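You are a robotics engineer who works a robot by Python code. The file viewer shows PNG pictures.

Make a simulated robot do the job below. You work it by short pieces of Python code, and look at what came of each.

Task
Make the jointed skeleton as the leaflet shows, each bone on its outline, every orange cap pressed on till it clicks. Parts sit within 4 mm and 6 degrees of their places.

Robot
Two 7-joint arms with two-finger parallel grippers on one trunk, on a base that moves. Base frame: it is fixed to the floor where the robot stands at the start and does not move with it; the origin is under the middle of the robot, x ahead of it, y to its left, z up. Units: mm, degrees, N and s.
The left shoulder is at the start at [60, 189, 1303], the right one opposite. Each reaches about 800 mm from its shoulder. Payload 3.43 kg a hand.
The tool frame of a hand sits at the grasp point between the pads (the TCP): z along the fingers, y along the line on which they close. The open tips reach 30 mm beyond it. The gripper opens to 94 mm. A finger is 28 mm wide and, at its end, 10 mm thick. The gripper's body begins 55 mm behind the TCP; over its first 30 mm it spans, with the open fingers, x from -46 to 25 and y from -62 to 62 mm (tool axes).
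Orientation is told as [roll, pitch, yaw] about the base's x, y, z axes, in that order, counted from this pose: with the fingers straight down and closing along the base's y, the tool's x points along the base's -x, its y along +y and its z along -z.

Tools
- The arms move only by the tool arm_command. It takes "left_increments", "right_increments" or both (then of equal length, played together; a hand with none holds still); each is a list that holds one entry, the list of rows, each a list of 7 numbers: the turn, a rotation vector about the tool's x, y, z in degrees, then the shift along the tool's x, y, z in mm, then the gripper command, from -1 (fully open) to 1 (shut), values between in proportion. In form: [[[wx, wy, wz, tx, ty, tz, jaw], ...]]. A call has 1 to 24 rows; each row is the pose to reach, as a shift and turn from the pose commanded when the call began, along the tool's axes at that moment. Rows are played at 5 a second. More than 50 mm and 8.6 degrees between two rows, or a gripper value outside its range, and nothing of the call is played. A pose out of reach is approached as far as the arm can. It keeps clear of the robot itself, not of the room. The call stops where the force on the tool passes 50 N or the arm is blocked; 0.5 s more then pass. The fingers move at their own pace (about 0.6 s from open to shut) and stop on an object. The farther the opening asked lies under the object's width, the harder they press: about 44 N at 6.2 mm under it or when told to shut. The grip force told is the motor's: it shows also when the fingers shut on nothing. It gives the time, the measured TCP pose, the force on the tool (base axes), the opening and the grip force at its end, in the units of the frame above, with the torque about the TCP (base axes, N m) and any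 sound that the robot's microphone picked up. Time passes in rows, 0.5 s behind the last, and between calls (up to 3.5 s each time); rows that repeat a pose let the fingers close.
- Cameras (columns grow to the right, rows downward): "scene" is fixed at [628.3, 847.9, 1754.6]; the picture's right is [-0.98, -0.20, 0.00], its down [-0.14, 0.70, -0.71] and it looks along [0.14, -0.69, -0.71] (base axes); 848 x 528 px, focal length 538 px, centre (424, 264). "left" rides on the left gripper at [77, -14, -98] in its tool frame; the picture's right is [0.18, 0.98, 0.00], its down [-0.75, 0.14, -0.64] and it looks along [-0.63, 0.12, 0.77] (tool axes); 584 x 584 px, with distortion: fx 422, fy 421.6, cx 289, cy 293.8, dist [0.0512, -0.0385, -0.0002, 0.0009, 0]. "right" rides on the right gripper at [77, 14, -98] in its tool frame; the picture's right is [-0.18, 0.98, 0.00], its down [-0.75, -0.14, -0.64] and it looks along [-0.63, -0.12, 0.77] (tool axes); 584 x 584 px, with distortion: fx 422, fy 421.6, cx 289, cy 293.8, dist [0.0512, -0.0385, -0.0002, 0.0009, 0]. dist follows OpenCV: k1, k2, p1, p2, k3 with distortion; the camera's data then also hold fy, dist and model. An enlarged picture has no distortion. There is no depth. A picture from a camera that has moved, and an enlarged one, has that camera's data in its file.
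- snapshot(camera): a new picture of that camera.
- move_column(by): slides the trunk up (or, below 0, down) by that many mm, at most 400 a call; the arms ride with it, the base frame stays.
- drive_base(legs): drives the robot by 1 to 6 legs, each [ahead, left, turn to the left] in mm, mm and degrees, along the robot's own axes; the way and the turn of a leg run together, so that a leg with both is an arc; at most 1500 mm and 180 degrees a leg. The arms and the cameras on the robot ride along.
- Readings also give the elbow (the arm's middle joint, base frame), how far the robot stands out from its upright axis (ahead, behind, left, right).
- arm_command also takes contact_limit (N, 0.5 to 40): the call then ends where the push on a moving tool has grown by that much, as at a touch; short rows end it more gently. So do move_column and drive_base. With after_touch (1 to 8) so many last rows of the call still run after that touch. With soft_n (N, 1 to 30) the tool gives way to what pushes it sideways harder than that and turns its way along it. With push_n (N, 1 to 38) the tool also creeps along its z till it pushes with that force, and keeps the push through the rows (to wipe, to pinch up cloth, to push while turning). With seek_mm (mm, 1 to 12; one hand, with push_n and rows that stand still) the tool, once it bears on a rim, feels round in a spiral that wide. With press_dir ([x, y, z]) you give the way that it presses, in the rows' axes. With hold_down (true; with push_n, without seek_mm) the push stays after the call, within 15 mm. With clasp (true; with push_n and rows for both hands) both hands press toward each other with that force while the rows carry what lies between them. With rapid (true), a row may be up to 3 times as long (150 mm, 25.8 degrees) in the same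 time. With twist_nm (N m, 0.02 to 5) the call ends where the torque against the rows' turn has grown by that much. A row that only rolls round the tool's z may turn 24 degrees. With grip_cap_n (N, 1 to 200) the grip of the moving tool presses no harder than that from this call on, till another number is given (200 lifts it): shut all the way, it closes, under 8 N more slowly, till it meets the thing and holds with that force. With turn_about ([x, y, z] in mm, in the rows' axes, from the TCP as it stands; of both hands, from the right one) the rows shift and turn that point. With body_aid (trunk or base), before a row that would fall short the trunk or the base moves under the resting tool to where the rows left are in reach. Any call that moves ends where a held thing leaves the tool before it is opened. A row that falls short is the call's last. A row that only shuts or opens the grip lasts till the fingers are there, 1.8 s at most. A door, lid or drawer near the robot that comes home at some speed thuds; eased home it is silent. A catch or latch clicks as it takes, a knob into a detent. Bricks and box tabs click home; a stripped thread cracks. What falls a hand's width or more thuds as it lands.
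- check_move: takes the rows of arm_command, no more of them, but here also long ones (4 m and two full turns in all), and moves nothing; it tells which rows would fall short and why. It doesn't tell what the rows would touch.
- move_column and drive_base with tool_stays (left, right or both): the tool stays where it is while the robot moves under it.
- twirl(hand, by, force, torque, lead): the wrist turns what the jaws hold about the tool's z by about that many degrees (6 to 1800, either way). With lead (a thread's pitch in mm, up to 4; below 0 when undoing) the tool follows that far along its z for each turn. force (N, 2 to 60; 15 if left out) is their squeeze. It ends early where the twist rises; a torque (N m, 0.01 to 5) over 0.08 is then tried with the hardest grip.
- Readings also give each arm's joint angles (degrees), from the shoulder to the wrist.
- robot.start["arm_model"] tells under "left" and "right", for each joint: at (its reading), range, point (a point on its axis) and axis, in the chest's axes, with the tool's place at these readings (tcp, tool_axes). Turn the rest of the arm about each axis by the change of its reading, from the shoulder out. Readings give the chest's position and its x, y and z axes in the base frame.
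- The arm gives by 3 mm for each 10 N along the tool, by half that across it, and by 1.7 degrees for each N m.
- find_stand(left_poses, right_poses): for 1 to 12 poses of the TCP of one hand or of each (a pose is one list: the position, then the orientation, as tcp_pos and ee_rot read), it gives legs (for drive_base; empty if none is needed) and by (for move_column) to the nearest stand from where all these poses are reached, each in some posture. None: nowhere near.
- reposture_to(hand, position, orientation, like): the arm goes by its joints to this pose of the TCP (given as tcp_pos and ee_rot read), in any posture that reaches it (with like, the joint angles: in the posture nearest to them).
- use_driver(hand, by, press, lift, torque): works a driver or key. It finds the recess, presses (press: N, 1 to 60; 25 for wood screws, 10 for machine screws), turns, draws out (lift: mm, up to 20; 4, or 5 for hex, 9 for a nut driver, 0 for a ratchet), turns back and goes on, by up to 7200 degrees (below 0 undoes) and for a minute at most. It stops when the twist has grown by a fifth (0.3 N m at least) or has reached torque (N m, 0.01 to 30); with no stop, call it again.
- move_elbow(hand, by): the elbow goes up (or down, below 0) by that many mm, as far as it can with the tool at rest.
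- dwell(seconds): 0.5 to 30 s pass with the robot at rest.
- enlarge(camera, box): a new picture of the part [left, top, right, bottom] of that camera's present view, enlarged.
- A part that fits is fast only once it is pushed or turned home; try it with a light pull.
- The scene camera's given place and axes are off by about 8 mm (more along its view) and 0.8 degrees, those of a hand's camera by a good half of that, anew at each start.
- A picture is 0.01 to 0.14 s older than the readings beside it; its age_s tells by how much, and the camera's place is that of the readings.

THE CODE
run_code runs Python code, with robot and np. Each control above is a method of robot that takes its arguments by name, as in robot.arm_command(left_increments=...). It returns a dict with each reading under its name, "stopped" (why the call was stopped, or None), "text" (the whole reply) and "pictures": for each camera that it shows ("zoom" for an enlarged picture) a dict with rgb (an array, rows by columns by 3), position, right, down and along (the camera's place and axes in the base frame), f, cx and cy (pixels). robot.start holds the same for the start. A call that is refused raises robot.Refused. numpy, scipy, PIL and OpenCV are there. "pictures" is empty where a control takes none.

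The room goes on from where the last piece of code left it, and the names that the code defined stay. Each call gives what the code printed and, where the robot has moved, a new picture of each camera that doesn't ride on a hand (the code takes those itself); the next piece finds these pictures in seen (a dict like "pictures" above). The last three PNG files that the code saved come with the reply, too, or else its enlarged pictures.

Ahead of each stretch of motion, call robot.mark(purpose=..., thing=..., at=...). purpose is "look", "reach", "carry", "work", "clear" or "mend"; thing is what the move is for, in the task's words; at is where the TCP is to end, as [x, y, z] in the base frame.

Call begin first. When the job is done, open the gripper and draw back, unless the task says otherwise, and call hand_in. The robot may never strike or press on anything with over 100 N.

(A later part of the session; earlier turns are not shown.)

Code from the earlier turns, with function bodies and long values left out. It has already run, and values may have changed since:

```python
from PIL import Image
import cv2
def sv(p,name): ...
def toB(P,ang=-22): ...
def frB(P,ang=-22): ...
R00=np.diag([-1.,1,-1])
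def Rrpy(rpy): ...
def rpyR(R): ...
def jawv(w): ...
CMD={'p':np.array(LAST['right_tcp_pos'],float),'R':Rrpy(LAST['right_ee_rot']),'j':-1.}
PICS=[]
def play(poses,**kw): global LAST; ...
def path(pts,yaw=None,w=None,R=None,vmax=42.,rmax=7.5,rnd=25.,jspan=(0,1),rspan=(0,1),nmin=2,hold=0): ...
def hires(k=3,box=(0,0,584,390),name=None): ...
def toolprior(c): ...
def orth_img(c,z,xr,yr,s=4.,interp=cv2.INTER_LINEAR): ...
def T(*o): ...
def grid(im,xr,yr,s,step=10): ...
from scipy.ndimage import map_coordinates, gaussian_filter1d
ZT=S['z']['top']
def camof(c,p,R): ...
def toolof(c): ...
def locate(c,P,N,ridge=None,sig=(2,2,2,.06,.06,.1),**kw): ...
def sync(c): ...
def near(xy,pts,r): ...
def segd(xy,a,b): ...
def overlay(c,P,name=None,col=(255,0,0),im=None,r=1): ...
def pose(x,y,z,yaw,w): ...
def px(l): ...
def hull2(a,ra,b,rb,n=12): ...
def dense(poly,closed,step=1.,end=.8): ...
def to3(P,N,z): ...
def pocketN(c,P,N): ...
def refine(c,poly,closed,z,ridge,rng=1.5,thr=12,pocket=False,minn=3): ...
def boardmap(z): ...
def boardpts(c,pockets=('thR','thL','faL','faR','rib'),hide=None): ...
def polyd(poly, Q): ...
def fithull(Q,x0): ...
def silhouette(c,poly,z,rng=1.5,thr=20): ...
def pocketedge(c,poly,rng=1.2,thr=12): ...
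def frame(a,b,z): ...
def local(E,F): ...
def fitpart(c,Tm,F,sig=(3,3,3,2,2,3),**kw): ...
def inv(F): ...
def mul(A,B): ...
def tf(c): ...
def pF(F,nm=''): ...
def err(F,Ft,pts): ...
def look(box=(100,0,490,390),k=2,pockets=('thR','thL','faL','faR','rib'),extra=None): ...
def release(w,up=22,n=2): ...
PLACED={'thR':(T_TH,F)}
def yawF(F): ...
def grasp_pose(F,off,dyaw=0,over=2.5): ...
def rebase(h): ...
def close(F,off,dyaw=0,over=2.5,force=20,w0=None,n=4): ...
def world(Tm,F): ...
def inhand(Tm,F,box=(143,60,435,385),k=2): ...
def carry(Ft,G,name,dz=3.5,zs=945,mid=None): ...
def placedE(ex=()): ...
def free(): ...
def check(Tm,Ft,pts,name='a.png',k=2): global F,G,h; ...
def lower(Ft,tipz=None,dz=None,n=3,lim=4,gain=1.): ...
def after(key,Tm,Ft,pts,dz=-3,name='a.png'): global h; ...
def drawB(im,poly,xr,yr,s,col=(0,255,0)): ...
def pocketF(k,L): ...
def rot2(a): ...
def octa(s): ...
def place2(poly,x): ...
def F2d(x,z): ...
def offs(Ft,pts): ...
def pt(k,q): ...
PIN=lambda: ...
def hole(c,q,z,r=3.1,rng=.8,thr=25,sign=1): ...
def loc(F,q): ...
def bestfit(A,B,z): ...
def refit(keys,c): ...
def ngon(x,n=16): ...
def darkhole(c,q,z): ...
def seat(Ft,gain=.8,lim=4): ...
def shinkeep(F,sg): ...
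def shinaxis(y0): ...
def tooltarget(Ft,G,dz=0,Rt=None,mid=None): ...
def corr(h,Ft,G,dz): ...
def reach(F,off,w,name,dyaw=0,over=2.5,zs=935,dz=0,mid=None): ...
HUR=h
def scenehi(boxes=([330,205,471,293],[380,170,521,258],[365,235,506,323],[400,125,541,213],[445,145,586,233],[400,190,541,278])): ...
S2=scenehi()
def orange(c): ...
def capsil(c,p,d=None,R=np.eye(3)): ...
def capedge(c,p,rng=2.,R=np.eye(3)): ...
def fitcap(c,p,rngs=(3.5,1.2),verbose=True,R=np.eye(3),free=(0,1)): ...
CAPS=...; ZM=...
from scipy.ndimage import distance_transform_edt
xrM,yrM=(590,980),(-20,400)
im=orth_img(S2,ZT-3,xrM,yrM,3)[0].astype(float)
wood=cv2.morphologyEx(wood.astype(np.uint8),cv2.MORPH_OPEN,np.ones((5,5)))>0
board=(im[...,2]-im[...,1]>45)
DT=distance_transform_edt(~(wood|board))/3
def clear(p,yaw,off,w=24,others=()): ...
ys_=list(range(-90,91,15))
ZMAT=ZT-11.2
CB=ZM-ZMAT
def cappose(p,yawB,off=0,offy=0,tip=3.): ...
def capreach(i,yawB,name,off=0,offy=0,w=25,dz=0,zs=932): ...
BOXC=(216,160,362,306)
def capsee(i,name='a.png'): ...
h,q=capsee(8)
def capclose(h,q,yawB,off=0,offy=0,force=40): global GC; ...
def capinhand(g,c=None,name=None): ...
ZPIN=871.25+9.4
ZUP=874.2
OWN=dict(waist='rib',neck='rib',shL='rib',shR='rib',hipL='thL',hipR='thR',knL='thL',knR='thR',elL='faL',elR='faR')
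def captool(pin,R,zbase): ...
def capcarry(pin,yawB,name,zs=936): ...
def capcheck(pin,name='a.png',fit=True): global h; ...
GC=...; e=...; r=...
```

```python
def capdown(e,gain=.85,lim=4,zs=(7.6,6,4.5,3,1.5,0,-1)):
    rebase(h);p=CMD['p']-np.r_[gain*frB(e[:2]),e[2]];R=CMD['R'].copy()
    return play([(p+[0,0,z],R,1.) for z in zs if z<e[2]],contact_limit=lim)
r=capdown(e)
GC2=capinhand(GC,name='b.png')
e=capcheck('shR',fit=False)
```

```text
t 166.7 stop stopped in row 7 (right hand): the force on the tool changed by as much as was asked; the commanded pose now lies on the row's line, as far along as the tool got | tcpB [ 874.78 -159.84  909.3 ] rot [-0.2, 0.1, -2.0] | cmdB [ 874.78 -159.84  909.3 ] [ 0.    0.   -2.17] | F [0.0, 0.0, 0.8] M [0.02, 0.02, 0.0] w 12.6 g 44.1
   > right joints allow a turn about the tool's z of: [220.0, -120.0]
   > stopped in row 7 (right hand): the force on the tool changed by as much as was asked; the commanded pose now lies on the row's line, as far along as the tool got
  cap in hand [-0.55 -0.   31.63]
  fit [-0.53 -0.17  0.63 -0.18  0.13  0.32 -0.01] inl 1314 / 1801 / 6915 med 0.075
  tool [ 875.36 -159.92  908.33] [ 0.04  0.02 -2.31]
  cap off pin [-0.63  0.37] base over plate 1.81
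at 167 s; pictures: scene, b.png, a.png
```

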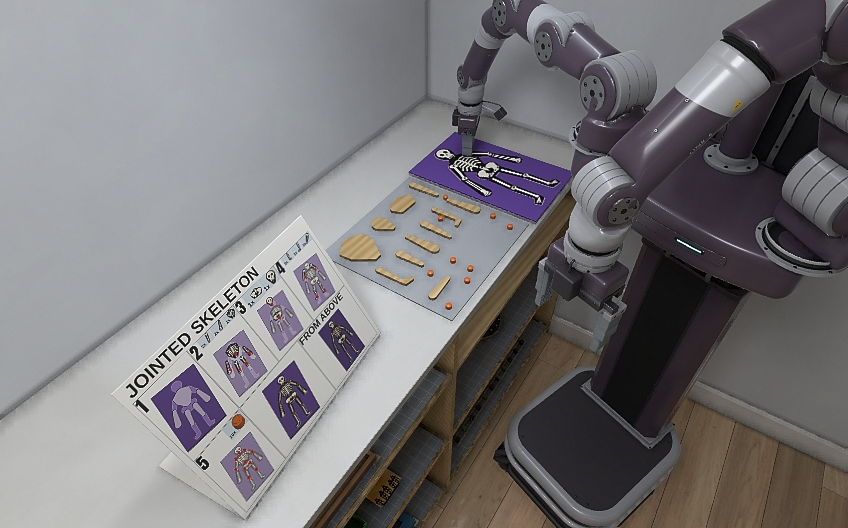

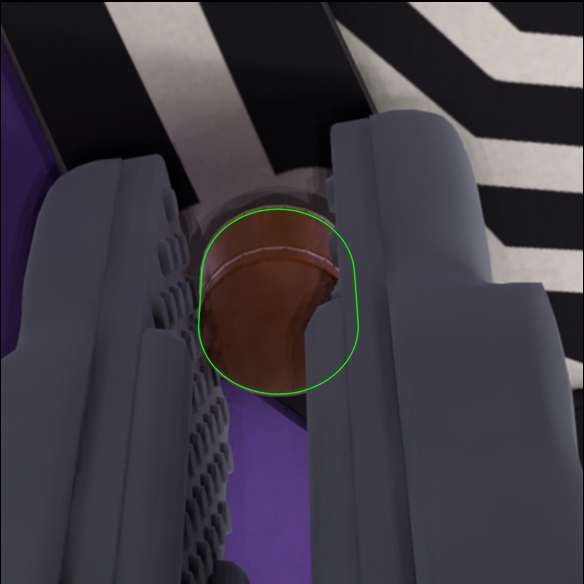

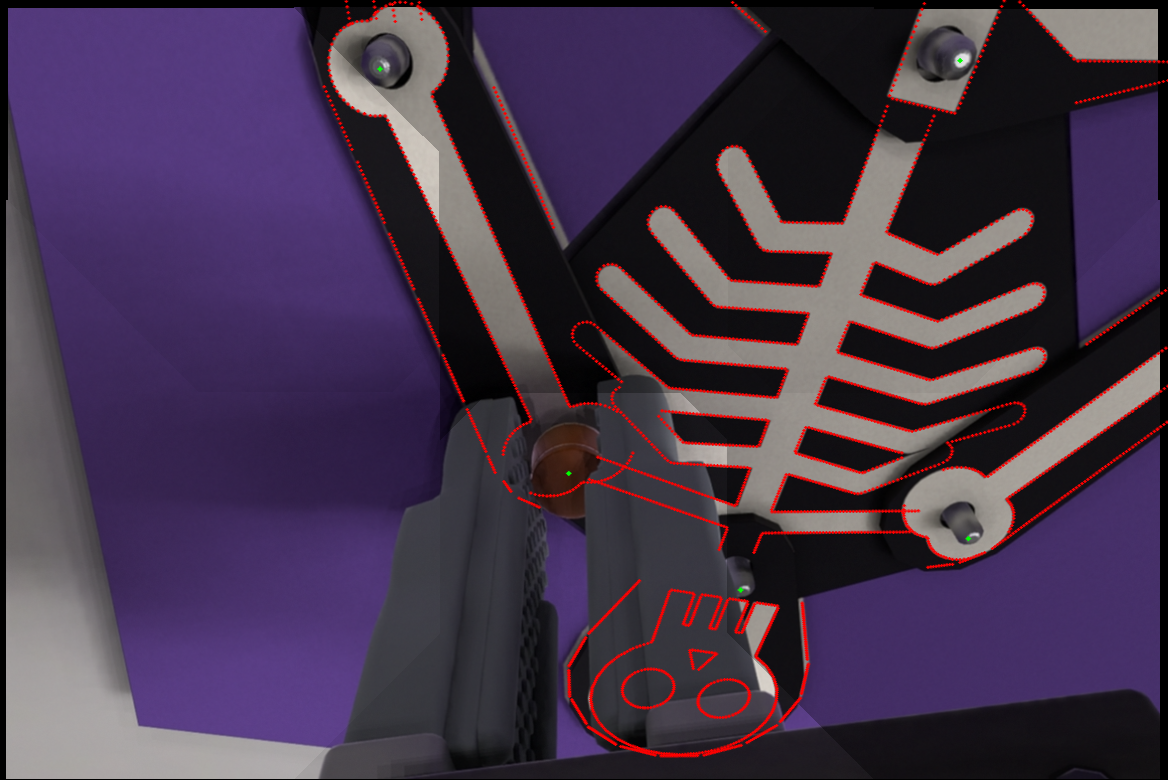

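```python
robot.mark(purpose='work',thing='first orange cap',at=list(CMD['p']-[0,0,2]))
r=play([(CMD['p'].copy(),CMD['R'].copy(),1.)]*4,push_n=20)
print(r['text'])
GC2=capinhand(GC,name='b.png')
e=capcheck('shR',fit=False)
```

```text
t 167.8 stop None | tcpB [ 875.91 -160.79  907.5 ] rot [-0.3, 0.0, -2.0] | cmdB [ 875.91 -160.79  907.5 ] [ 0.    0.   -2.17] | F [-1.4, 2.2, 19.2] M [0.06, 0.0, 0.0] w 12.6 g 43.9
   > right joints allow a turn about the tool's z of: [220.0, -120.0]
   > heard: snap
clock: 167.8
left_tcp_pos: [512.7, 333.2, 1172.5]
left_ee_rot: [0.0, 0.1, 47.9]
left_wrist_force: [0.1, 0.1, -0.8]
left_mean force: [0.0, -0.19, -0.09]
left_moment: [-0.03, 0.02, -0.01]
left_gripper_width: 94.1
left_grip_force: 0.0
left_joint angles: [-21.4, 19.2, 16.6, 103.5, 0.0, 40.7, 21.4]
left_elbow: [330.7, 242.8, 1561.9]
right_tcp_pos: [751.9, -477.2, 907.5]
right_ee_rot: [-0.3, 0.0, -2.0]
right_wrist_force: [-1.4, 2.2, 19.2]
right_mean force: [-0.56, 1.64, 14.29]
right_moment: [0.06, 0.0, 0.0]
right_gripper_width: 12.6
right_grip_force: 43.9
right_joint angles: [100.6, 83.1, -7.4, 73.4, -0.1, 30.6, -50.7]
right_elbow: [652.0, -344.0, 1328.6]
right joints allow a turn about the tool's z of: [220.0, -120.0]
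trunk travel left (down, up): [-874.0, 116.0]
robot x, y, heading: [276.6, -6.0, 47.8]
stands out: [463.0, 262.0, 275.0, 719.0]
chest position: [275.5, -4.5, 1301.9]
chest axes: [[0.6716, 0.7409, -0.0004], [-0.7409, 0.6716, -0.0008], [-0.0003, 0.0008, 1.0]]
heard: snap
  cap in hand [-0.53  0.   31.63]
  fit [ 0.73 -0.96  0.34 -0.11  0.02  0.21 -0.03] inl 1396 / 1819 / 6915 med 0.084
  tool [ 875.5  -160.2   907.22] [-0.2  -0.07 -2.23]
  cap off pin [-0.4  -0.01] base over plate 0.70
at 168 s; pictures: scene, b.png, a.png
```

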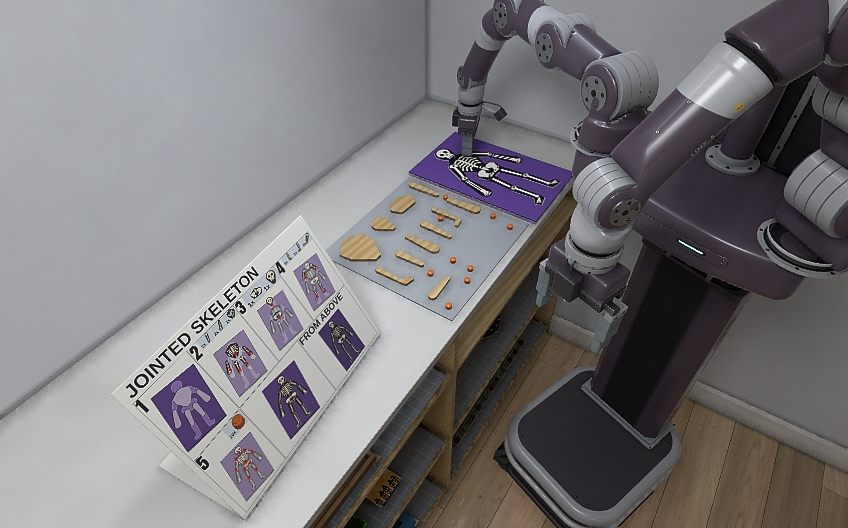

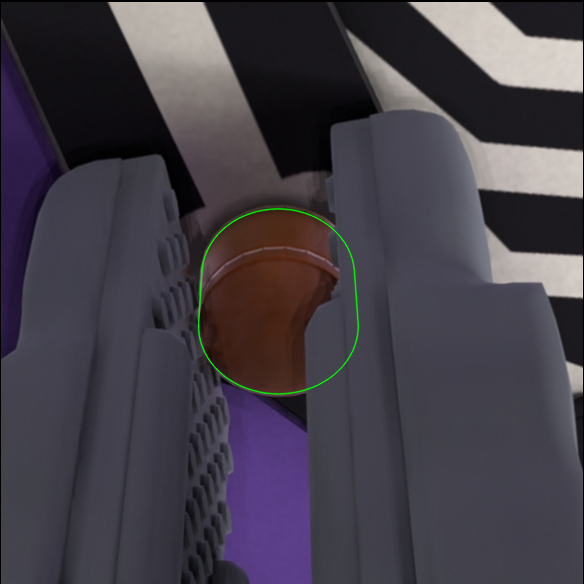

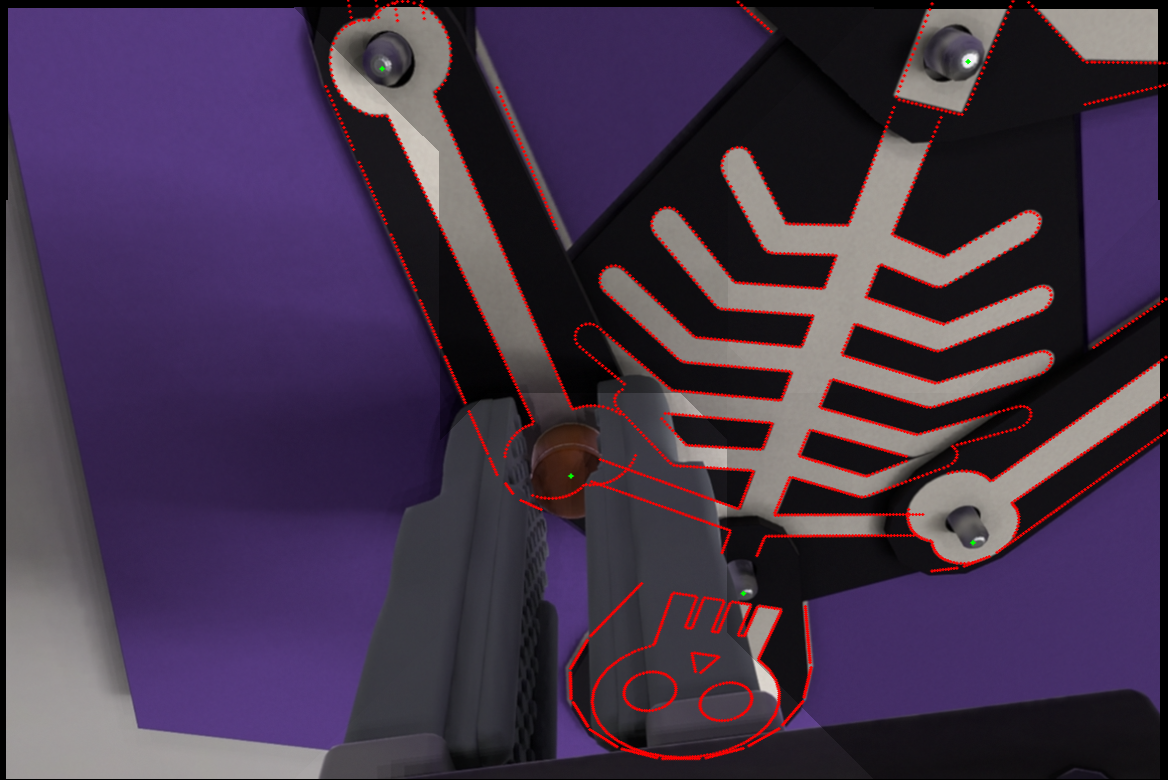

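```python
DONE={'shR'}
xr9,yr9=(790,870),(0,90);s9=10
im=orth_img(S2,ZT-3,xr9,yr9,s9,cv2.INTER_CUBIC)[0]
hh=[c for c in PICS if 'raw' in c and np.linalg.norm(toB(c['tcp'])-[784.7,-40,930.8])<3][0];hh=locate(hh,*world(*PLACED['faL']),rngs=(2,1,.5))
im2=orth_img(hh,ZT-3,xr9,yr9,s9,cv2.INTER_CUBIC)[0]
Image.fromarray(np.hstack([grid(im,xr9,yr9,s9),grid(im2,xr9,yr9,s9)])).save('a.png')
```

```text
fit [-1.16 -0.1   0.9  -0.   -0.   -0.13  0.  ] inl 560 / 560 / 560 med 0.006
  tool [785.51 -39.5  929.87] [  0.12  -0.11 -37.03]
at 168 s; pictures: a.png
```

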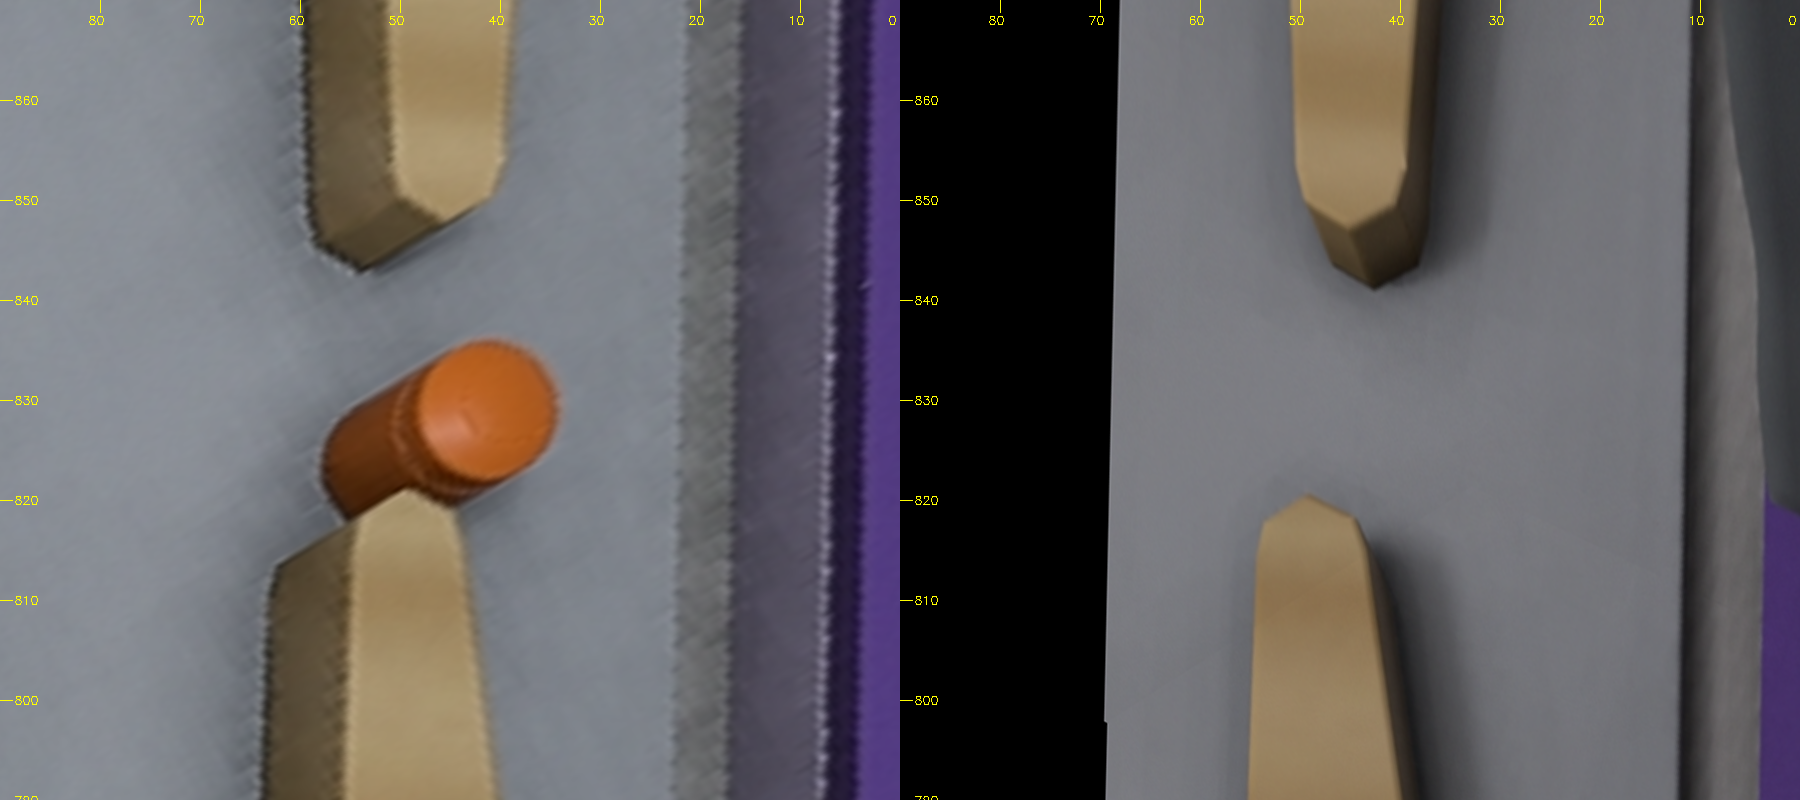

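```python
RF=np.array([(790,55.3),(814,54.3),(817.8,53.7),(820.7,49.2),(818.3,44.5),(814.5,43),(790,40)])[::-1];RT=np.array([(870,51),(853.5,50.5),(849.7,49.5),(847,45),(849.5,40.5),(853.5,39.3),(870,38.5)])
OB9=np.r_[dense(RF,True,.3,0)[0],dense(RT,True,.3,0)[0],np.c_[np.arange(790,870,1.),np.full(80,3.8)]]
def rectd(l,hx,y0,y1):
    dx=np.abs(l[:,0])-hx;dy=np.maximum(y0-np.abs(l[:,1]),np.abs(l[:,1])-y1);return np.where((dx<0)&(dy<0),np.maximum(dx,dy),np.hypot(np.maximum(dx,0),np.maximum(dy,0)))
c9=toB(CAPS[9])[:2];res=[]
for yaw in range(-60,61,3):
    Rz=rot2(yaw)
    for off in np.arange(-7,7.1,.5):
        for oy in np.arange(-8,10.1,.5):
            w=14+2*abs(oy)+6;l=(OB9-c9)@Rz-[off,oy];d=rectd(l,14,6.3,w/2+10.5).min()
            dc=segd(OB9,c9,c9+Rz@[0,oy+1e-6]).min()-7;res.append((min(d,dc+1),d,dc,yaw,off,oy,w))
res=np.array(res);print(res[np.argsort(-res[:,0])[:10]])
for m in (0,2,4): k=res[np.abs(res[:,5])<=m];print(m,k[np.argsort(-k[:,0])[:2]])
```

```text
[[ 2.26  2.48  1.26 -6.    5.    5.   30.  ]
 [ 2.25  2.25  1.26 -6.    4.5   5.   30.  ]
 [ 2.21  2.24  1.21 -6.    5.    5.5  31.  ]
 [ 2.21  2.24  1.21 -6.    5.5   5.5  31.  ]
 [ 2.19  2.19  1.26 -6.    5.5   5.   30.  ]
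 [ 2.13  2.13  1.34 -6.    5.    4.5  29.  ]
 [ 2.11  2.11  1.25 -3.    6.    4.   28.  ]
 [ 2.07  2.07  1.57 -9.    4.    4.5  29.  ]
 [ 2.01  2.01  1.21 -6.    4.5   5.5  31.  ]
 [ 2.    2.    1.11 -3.    5.5   4.5  29.  ]]
0 [[  0.73   0.73   2.83 -24.     1.     0.    20.  ]
 [  0.57   0.57   2.83 -21.     2.     0.    20.  ]]
2 [[  1.18   1.18   1.92   0.     7.     2.    24.  ]
 [  1.07   1.07   2.72 -21.     1.5    1.    22.  ]]
4 [[ 2.11  2.11  1.25 -3.    6.    4.   28.  ]
 [ 1.88  1.88  1.66 -9.    4.    4.   28.  ]]
at 168 s; pictures: none, as the robot has not moved
```

```python
def caprelease(name,w=26,up=24):
    robot.mark(purpose='clear',thing=name,at=list(CMD['p']+[0,0,up]));return release(w,up,2)
def recaps(ids):
    global S2
    S2=scenehi(([380,170,521,258],[365,235,506,323],[400,190,541,278]))
    for i in ids:
        q=fitcap(S2,CAPS[i],verbose=False)
        if q is None or np.linalg.norm(q-CAPS[i])>1: print('  cap',i,'is not where it was',q)
        else: CAPS[i]=q
rebase(h)
r=caprelease('first orange cap',w=28)
c=hires(3,box=(192,100,387,295),name='b.png')
recaps([0,1,2,3,4,5,6,7,9])
r=capreach(9,-6,'second orange cap',off=5,offy=5,w=30,dz=10,zs=930)
BOXC=(216,140,362,286)
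h,q=capsee(9)
print(toB(cappose(q,-6,5,5)[0]))
```

```text
t 170.9 stop None | tcpB [ 874.68 -159.34  922.3 ] rot [0.0, 0.1, -2.0] | cmdB [ 875.5  -160.2   931.22] [ 0.    0.   -2.23] | F [0.6, 0.0, -0.8] M [0.0, 0.04, 0.01] w 27.9 g 0.1
   > right joints allow a turn about the tool's z of: [220.0, -120.0]
t 172.8 stop None | tcpB [833.37  46.47 896.8 ] rot [-0.1, -0.3, -27.7] | cmdB [833.71  46.7  906.35] [  0.   0. -28.] | F [0.1, -0.5, 0.4] M [0.01, -0.02, 0.02] w 29.7 g 0.0
   > right joints allow a turn about the tool's z of: [170.0, -170.0]
  cap [831.31  40.69 864.04] 162 med 0.228
  cap in tool [ 1.85 -6.23 37.24] tool [833.62  46.79 901.27]
[836.81  45.14 896.35]
at 173 s; pictures: scene, b.png, a.png
```

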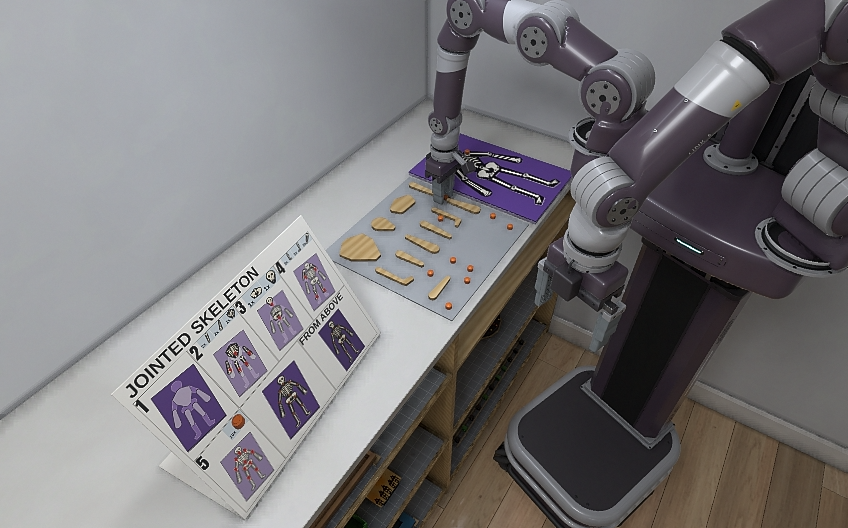

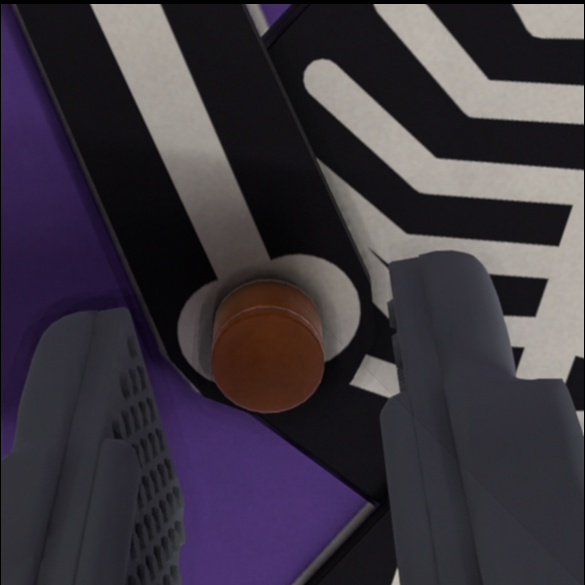

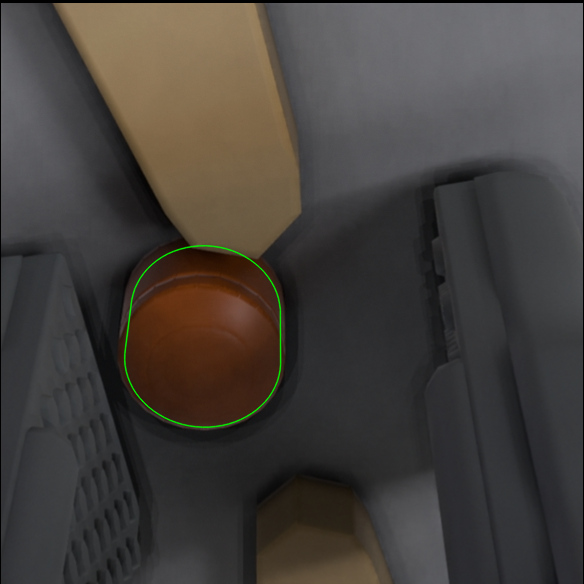

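```python
c=PICS[-1];p,R=toolprior(c);CMD['p']=p.copy();h=camof(c,p,R);q=fitcap(h,CAPS[9],rngs=(4,1.5,1.));print(R.T@(q-p),toB(p))
im=h['rgb'].copy();cv2.polylines(im,[np.round(capsil(h,q)*8).astype(np.int32)],True,(0,255,0),1,cv2.LINE_AA,3)
overlay(h,to3(OB9,OB9*0,ZT-3)[0],'a.png',(255,0,0),im)
l=(OB9-toB(p)[:2])@rot2(rpyR(R)[2]+22);print('room',rectd(l,14,6.3,25.5).min())
```

```text
cap [828.08  41.78 864.04] 139 med 0.048
[ 5.15 -5.48 32.14] [833.62  46.79 896.19]
room 2.522802751814916
at 173 s; pictures: a.png
```

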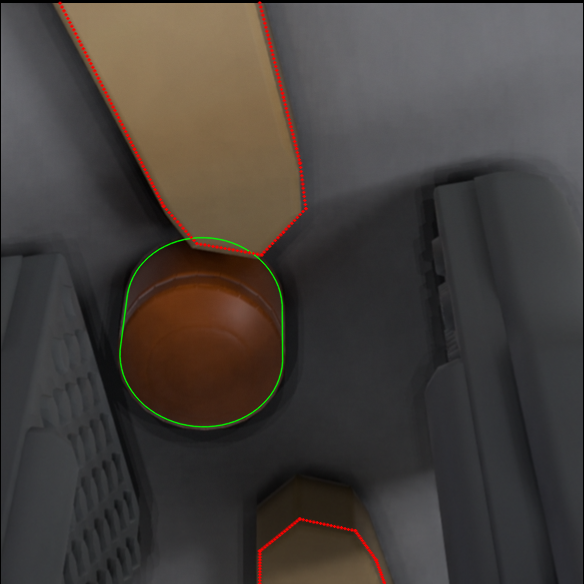

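```python
p,R=CMD['p'].copy(),CMD['R'].copy()
r=play([(p,R,jawv(w)) for w in (25,20,15)]+[(p,R,1.)]*3,grip_cap_n=40)
GC=capinhand(np.array([5.,0,p[2]-ZM]),name='b.png')
if 11<r['right_gripper_width']<15:
    r=capcarry('neck',-3,'second orange cap')
    GC=capinhand(GC,name='c.png')
    e=capcheck('neck')
```

```text
t 174.5 stop None | tcpB [833.21  46.62 897.3 ] rot [-0.2, -0.1, -27.8] | cmdB [833.62  46.79 896.19] [  0.   0. -28.] | F [-0.4, 0.6, -0.3] M [0.0, 0.01, 0.02] w 12.9 g 44.1
   > right joints allow a turn about the tool's z of: [170.0, -170.0]
  cap in hand [ 4.99 -0.   32.15]
t 176.6 stop None | tcpB [ 902.54 -121.77  919.  ] rot [-0.2, -0.2, -24.6] | cmdB [ 902.29 -123.08  915.99] [  0.   0. -25.] | F [-0.4, -0.2, 0.4] M [-0.01, 0.0, 0.01] w 12.9 g 44.6
   > right joints allow a turn about the tool's z of: [190.0, -150.0]
  cap in hand [ 5.03 -0.   32.15]
  fit [ 0.19 -0.72  0.87 -0.04 -0.09  0.39 -0.03] inl 807 / 1448 / 6915 med 0.129
  tool [ 902.85 -121.39  917.44] [ -0.15  -0.09 -25.02]
  fit [-0.02  0.05  0.1  -0.01 -0.02  0.57 -0.02] inl 896 / 909 / 1314 med 0.038
   rib [-0.03  0.25  0.1 ] 0.5730918196502301
  cap off pin [0.59 1.17] base over plate 10.40
at 177 s; pictures: scene, b.png, c.png, a.png
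```

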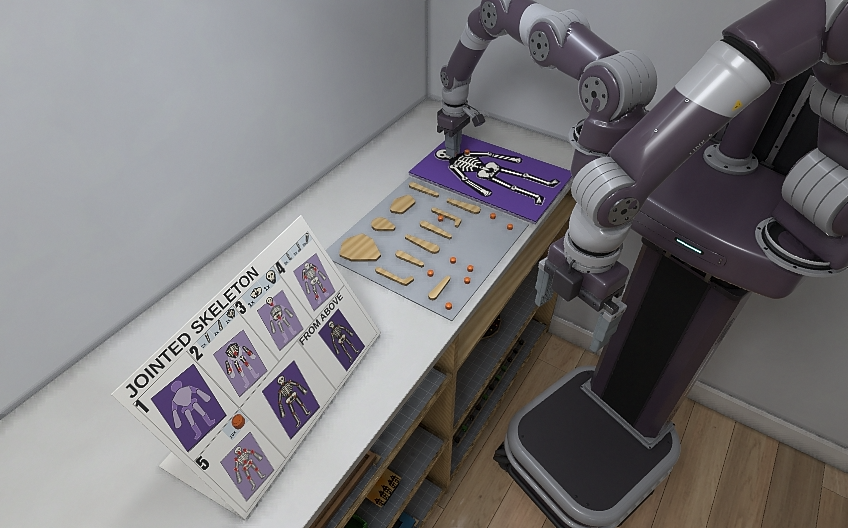

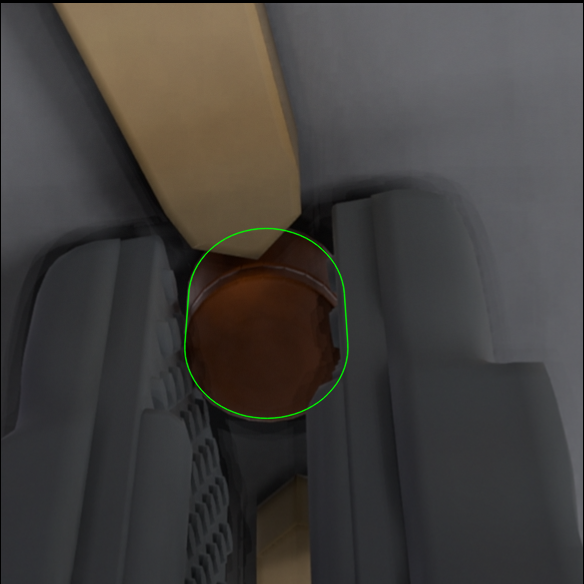

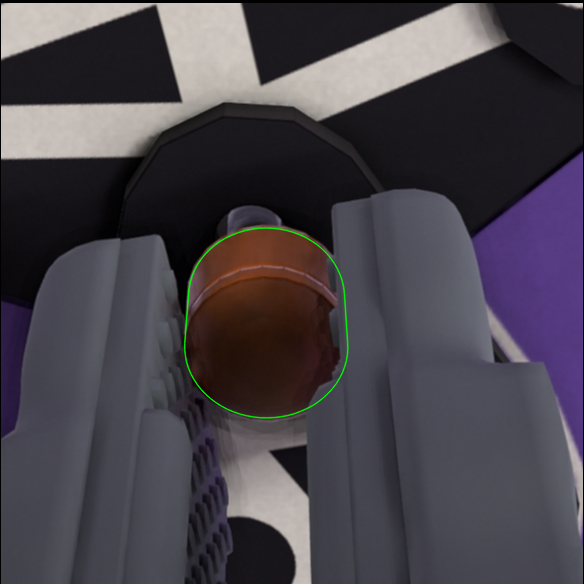

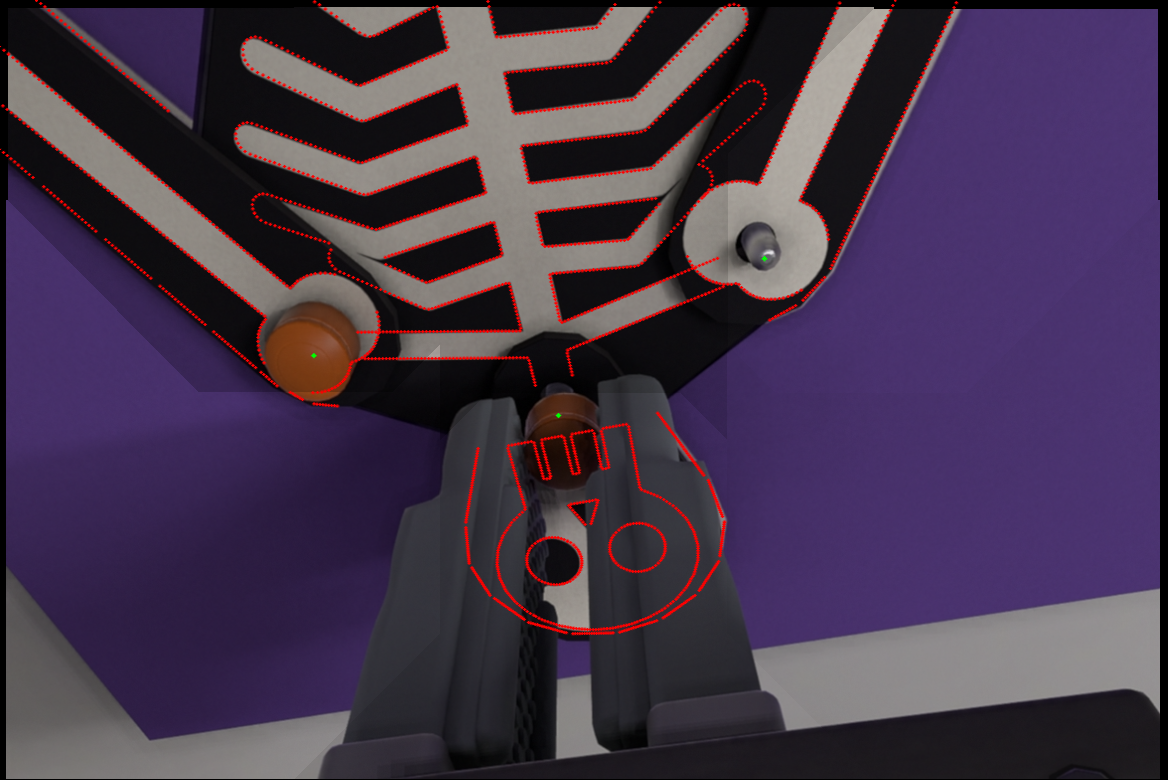

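```python
def capoff(pin,c,own=None):
    """cap against the pin, measured on the bone that carries the pin"""
    Tm,F0=PLACED[own or OWN[pin]];F=fitpart(c,Tm,F0,sig=(1.5,1.5,1,.05,.05,1.5),rngs=(1.5,.7,.4))
    pn=mul(F,inv(F0));pn=pn[0]@frB([*PIN()[pin],ZUP+CB])+pn[1];p,R=toolof(c);e=toB(p+R@GC-pn);print('  cap off pin',e[:2],'base over plate %.2f'%e[2]);return e
def cappress(e,name,gain=.85,lim=19):
    rebase(h);p=CMD['p']-np.r_[gain*frB(e[:2]),e[2]];R=CMD['R'].copy();robot.mark(purpose='work',thing=name,at=list(p))
    return play([(p+[0,0,z],R,1.) for z in (7.6,5.8,3.8,1.8,-.2,-2.2,-4.2,-6.2,-8.2,-10.2) if z<e[2]],contact_limit=lim)
e=capoff('neck',h)
r=cappress(e,'second orange cap')
GC2=capinhand(GC,name='b.png')
h,P=look(box=(0,0,584,390),k=2,pockets=[],extra=placedE());e=capoff('neck',h);sv(h,'a.png')
```

```text
fit [-0.12  0.13  0.61  0.    0.01  0.01 -0.01] inl 902 / 906 / 1314 med 0.007
  cap off pin [0.76 1.09] base over plate 9.80
t 179.2 stop stopped in row 10 (right hand): the force on the tool changed by as much as was asked; the commanded pose now lies on the row's line, as far along as the tool got | tcpB [ 901.53 -121.42  908.2 ] rot [-0.1, -0.1, -24.6] | cmdB [ 901.53 -121.42  908.2 ] [  0.     0.   -25.02] | F [-1.5, 0.4, 3.6] M [0.04, 0.09, -0.01] w 12.9 g 43.7
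   > right joints allow a turn about the tool's z of: [190.0, -150.0]
   > heard: snap
   > stopped in row 10 (right hand): the force on the tool changed by as much as was asked; the commanded pose now lies on the row's line, as far along as the tool got
  cap in hand [ 5.41 -0.   32.15]
  fit [ 0.57  0.57  0.1   0.04 -0.05  0.35 -0.01] inl 1123 / 1494 / 6915 med 0.040
  tool [ 901.76 -122.47  908.07] [ -0.14  -0.04 -24.95]
  fit [-0.06  0.02  0.24  0.    0.02  0.01 -0.01] inl 932 / 935 / 1314 med 0.008
  cap off pin [-0.46  0.08] base over plate 0.80
at 179 s; pictures: scene, b.png, a.png
```

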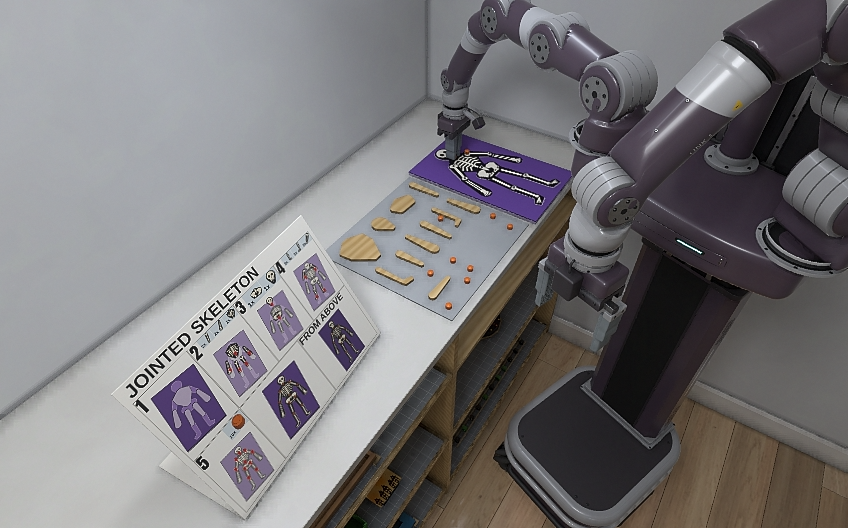

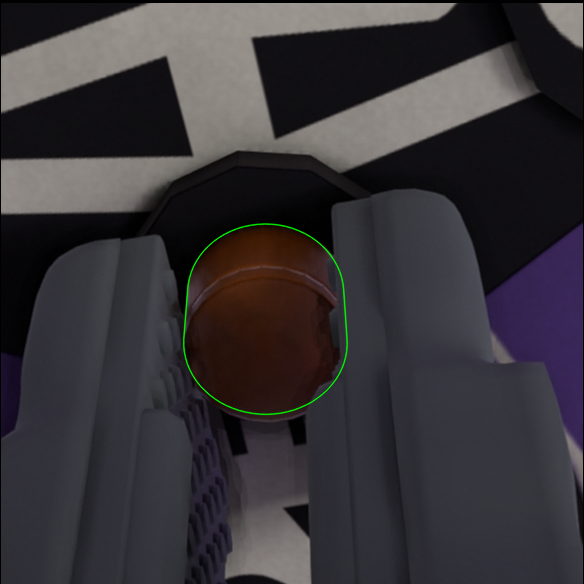

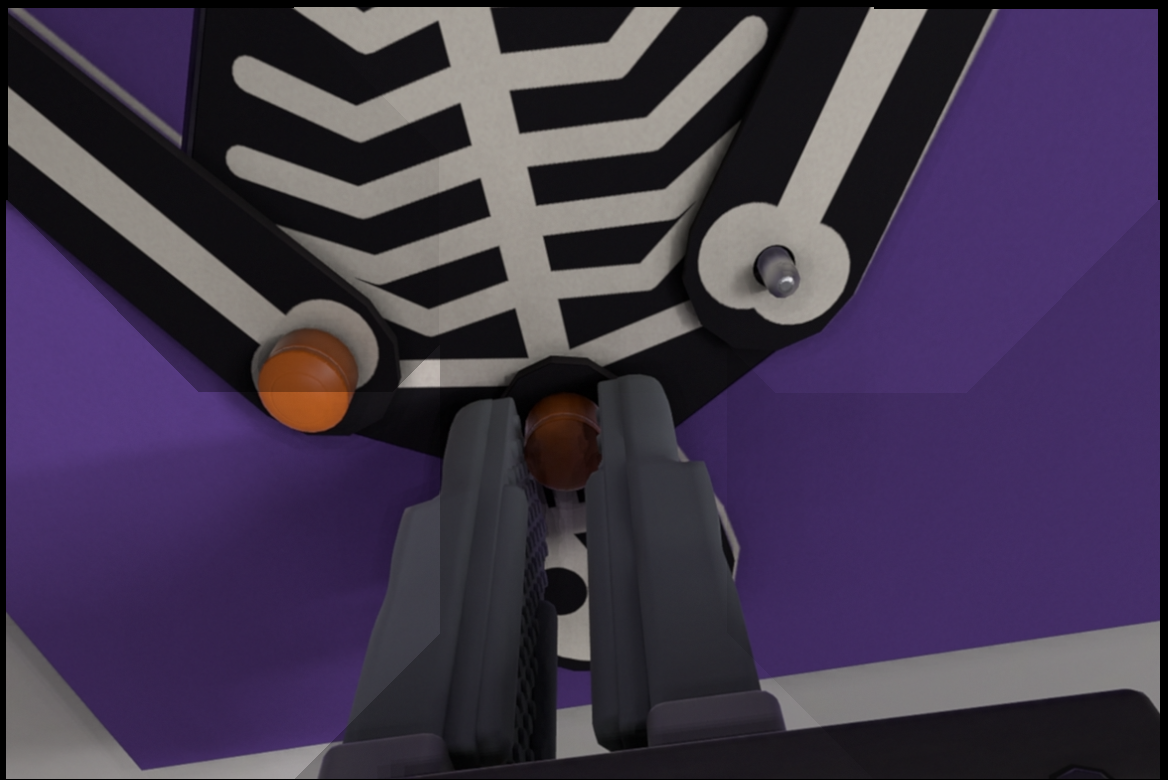

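```python
def sane(r):
    d=np.array(r['right_tcp_pos'])-CMD['p']
    assert r['stopped'] is None and np.linalg.norm(d)<4.5,('unexpected',d,r['stopped'])
def capgo(name,w=25,up=24):
    global h
    rebase(h);r=caprelease(name,w,up)
    h,P=look(box=(0,0,584,390),k=2,pockets=[],extra=placedE());print('  z against tracked %.2f'%(toolof(h)[0][2]-CMD['p'][2]));rebase(h);sv(h,'b.png')
def capfetch(i,pin,y0,y1,name,off=0):
    global h,e,GC,BOXC
    BOXC=(216,150,362,296)
    old=CAPS[i].copy();q=fitcap(scenehi(([380,170,521,258],[365,235,506,323],[400,190,541,278])),old)
    assert q is not None and np.linalg.norm(q-old)<1.5,'cap moved'
    sane(capreach(i,y0,name,off=off))
    h,q=capsee(i,'c.png');assert np.linalg.norm(q-old)<3.5
    r=capclose(h,q,y0,off);assert 11.5<r['right_gripper_width']<14.5
    sane(capcarry(pin,y1,name))
    GC=capinhand(GC)
    h,P=look(box=(0,0,584,390),k=2,pockets=[],extra=placedE());e=capoff(pin,h)
    overlay(h,np.array([frB([*v,ZPIN]) for v in PIN().values()]),'a.png',(0,255,0),None,2)
def capseat(pin,name,own=None):
    global h,e
    assert np.linalg.norm(e[:2])<3 and 7.7<e[2]<12
    r=cappress(e,name);ok='snap' in r['text']
    h,P=look(box=(0,0,584,390),k=2,pockets=[],extra=placedE());e=capoff(pin,h,own);sv(h,'a.png')
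    if ok: DONE.add(pin)
    return ok and e[2]<1.4
DONE.add('neck')
capgo('second orange cap')
refit(['rib','uaL','uaR','sk'],h)
capfetch(7,'shL',90,50,'third orange cap',off=5)
```

```text
t 181.5 stop None | tcpB [ 902.15 -123.22  930.1 ] rot [-0.2, -0.3, -24.6] | cmdB [ 901.76 -122.47  932.07] [  0.     0.   -24.95] | F [1.0, -0.5, -0.7] M [0.05, 0.0, -0.03] w 25.0 g 0.0
   > right joints allow a turn about the tool's z of: [190.0, -150.0]
  fit [ 0.27 -1.03 -1.06  0.02 -0.09  0.36 -0.02] inl 1344 / 1653 / 6915 med 0.062
  tool [ 901.46 -122.34  931.35] [ -0.27  -0.16 -24.98]
  z against tracked -0.72
  fit [-0.03 -0.08  0.08 -0.01 -0.01  0.03 -0.02] inl 889 / 903 / 1314 med 0.029
   rib [-0.   -0.07  0.08] 0.03402887537541588
  fit [-0.06  0.07  0.    0.   -0.   -0.11 -0.02] inl 134 / 134 / 278 med 0.005
   uaL [-0.11 -0.    0.  ] -0.10572946307952691
  fit [ 0.18  0.14  0.   -0.   -0.   -0.27 -0.03] inl 206 / 210 / 278 med 0.005
   uaR [0.19 0.07 0.  ] -0.26506586779314745
  fit [-0.1   0.07  0.02 -0.01 -0.01 -0.4  -0.07] inl 272 / 303 / 452 med 0.055
   sk [-0.12 -0.01  0.02] -0.3952645127446779
  cap [795.12 123.06 864.04] 164 med 0.085
t 185.9 stop None | tcpB [795.05 126.65 896.2 ] rot [-0.1, 0.2, 68.4] | cmdB [795.13 128.07 896.35] [ 0.  0. 68.] | F [1.2, 0.2, -0.8] M [-0.04, -0.01, -0.01] w 25.0 g 0.0
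   > right joints allow a turn about the tool's z of: [360.0, -250.0]
  cap [795.64 123.37 864.04] 164 med 0.136
  cap in tool [ 3.42 -1.19 32.03] tool [794.39 126.91 896.06]
t 186.8 stop None | tcpB [794.13 128.12 896.4 ] rot [0.0, 0.3, 68.4] | cmdB [795.64 128.37 896.35] [ 0.    0.   68.39] | F [-0.5, 0.1, 1.0] M [0.0, -0.02, -0.01] w 12.6 g 44.1
   > right joints allow a turn about the tool's z of: [360.0, -250.0]
  cap in hand [ 3.56 -0.   32.32]
t 189.8 stop None | tcpB [880.43 -82.28 916.8 ] rot [-0.1, 0.0, 28.2] | cmdB [880.41 -81.53 916.15] [ 0.  0. 28.] | F [-0.7, 0.6, 0.0] M [-0.01, 0.02, 0.02] w 12.6 g 43.9
   > right joints allow a turn about the tool's z of: [240.0, -100.0]
  cap in hand [ 3.56 -0.   32.32]
  fit [-0.27 -0.86  0.32  0.01 -0.01  0.42 -0.02] inl 1601 / 1988 / 6915 med 0.030
  tool [880.08 -81.25 916.15] [-0.12  0.05 27.69]
  fit [-0.01 -0.01  0.05 -0.    0.01 -0.03 -0.01] inl 911 / 915 / 1314 med 0.006
  cap off pin [-0.34  0.25] base over plate 8.91
at 190 s; pictures: scene, b.png, c.png, a.png
```

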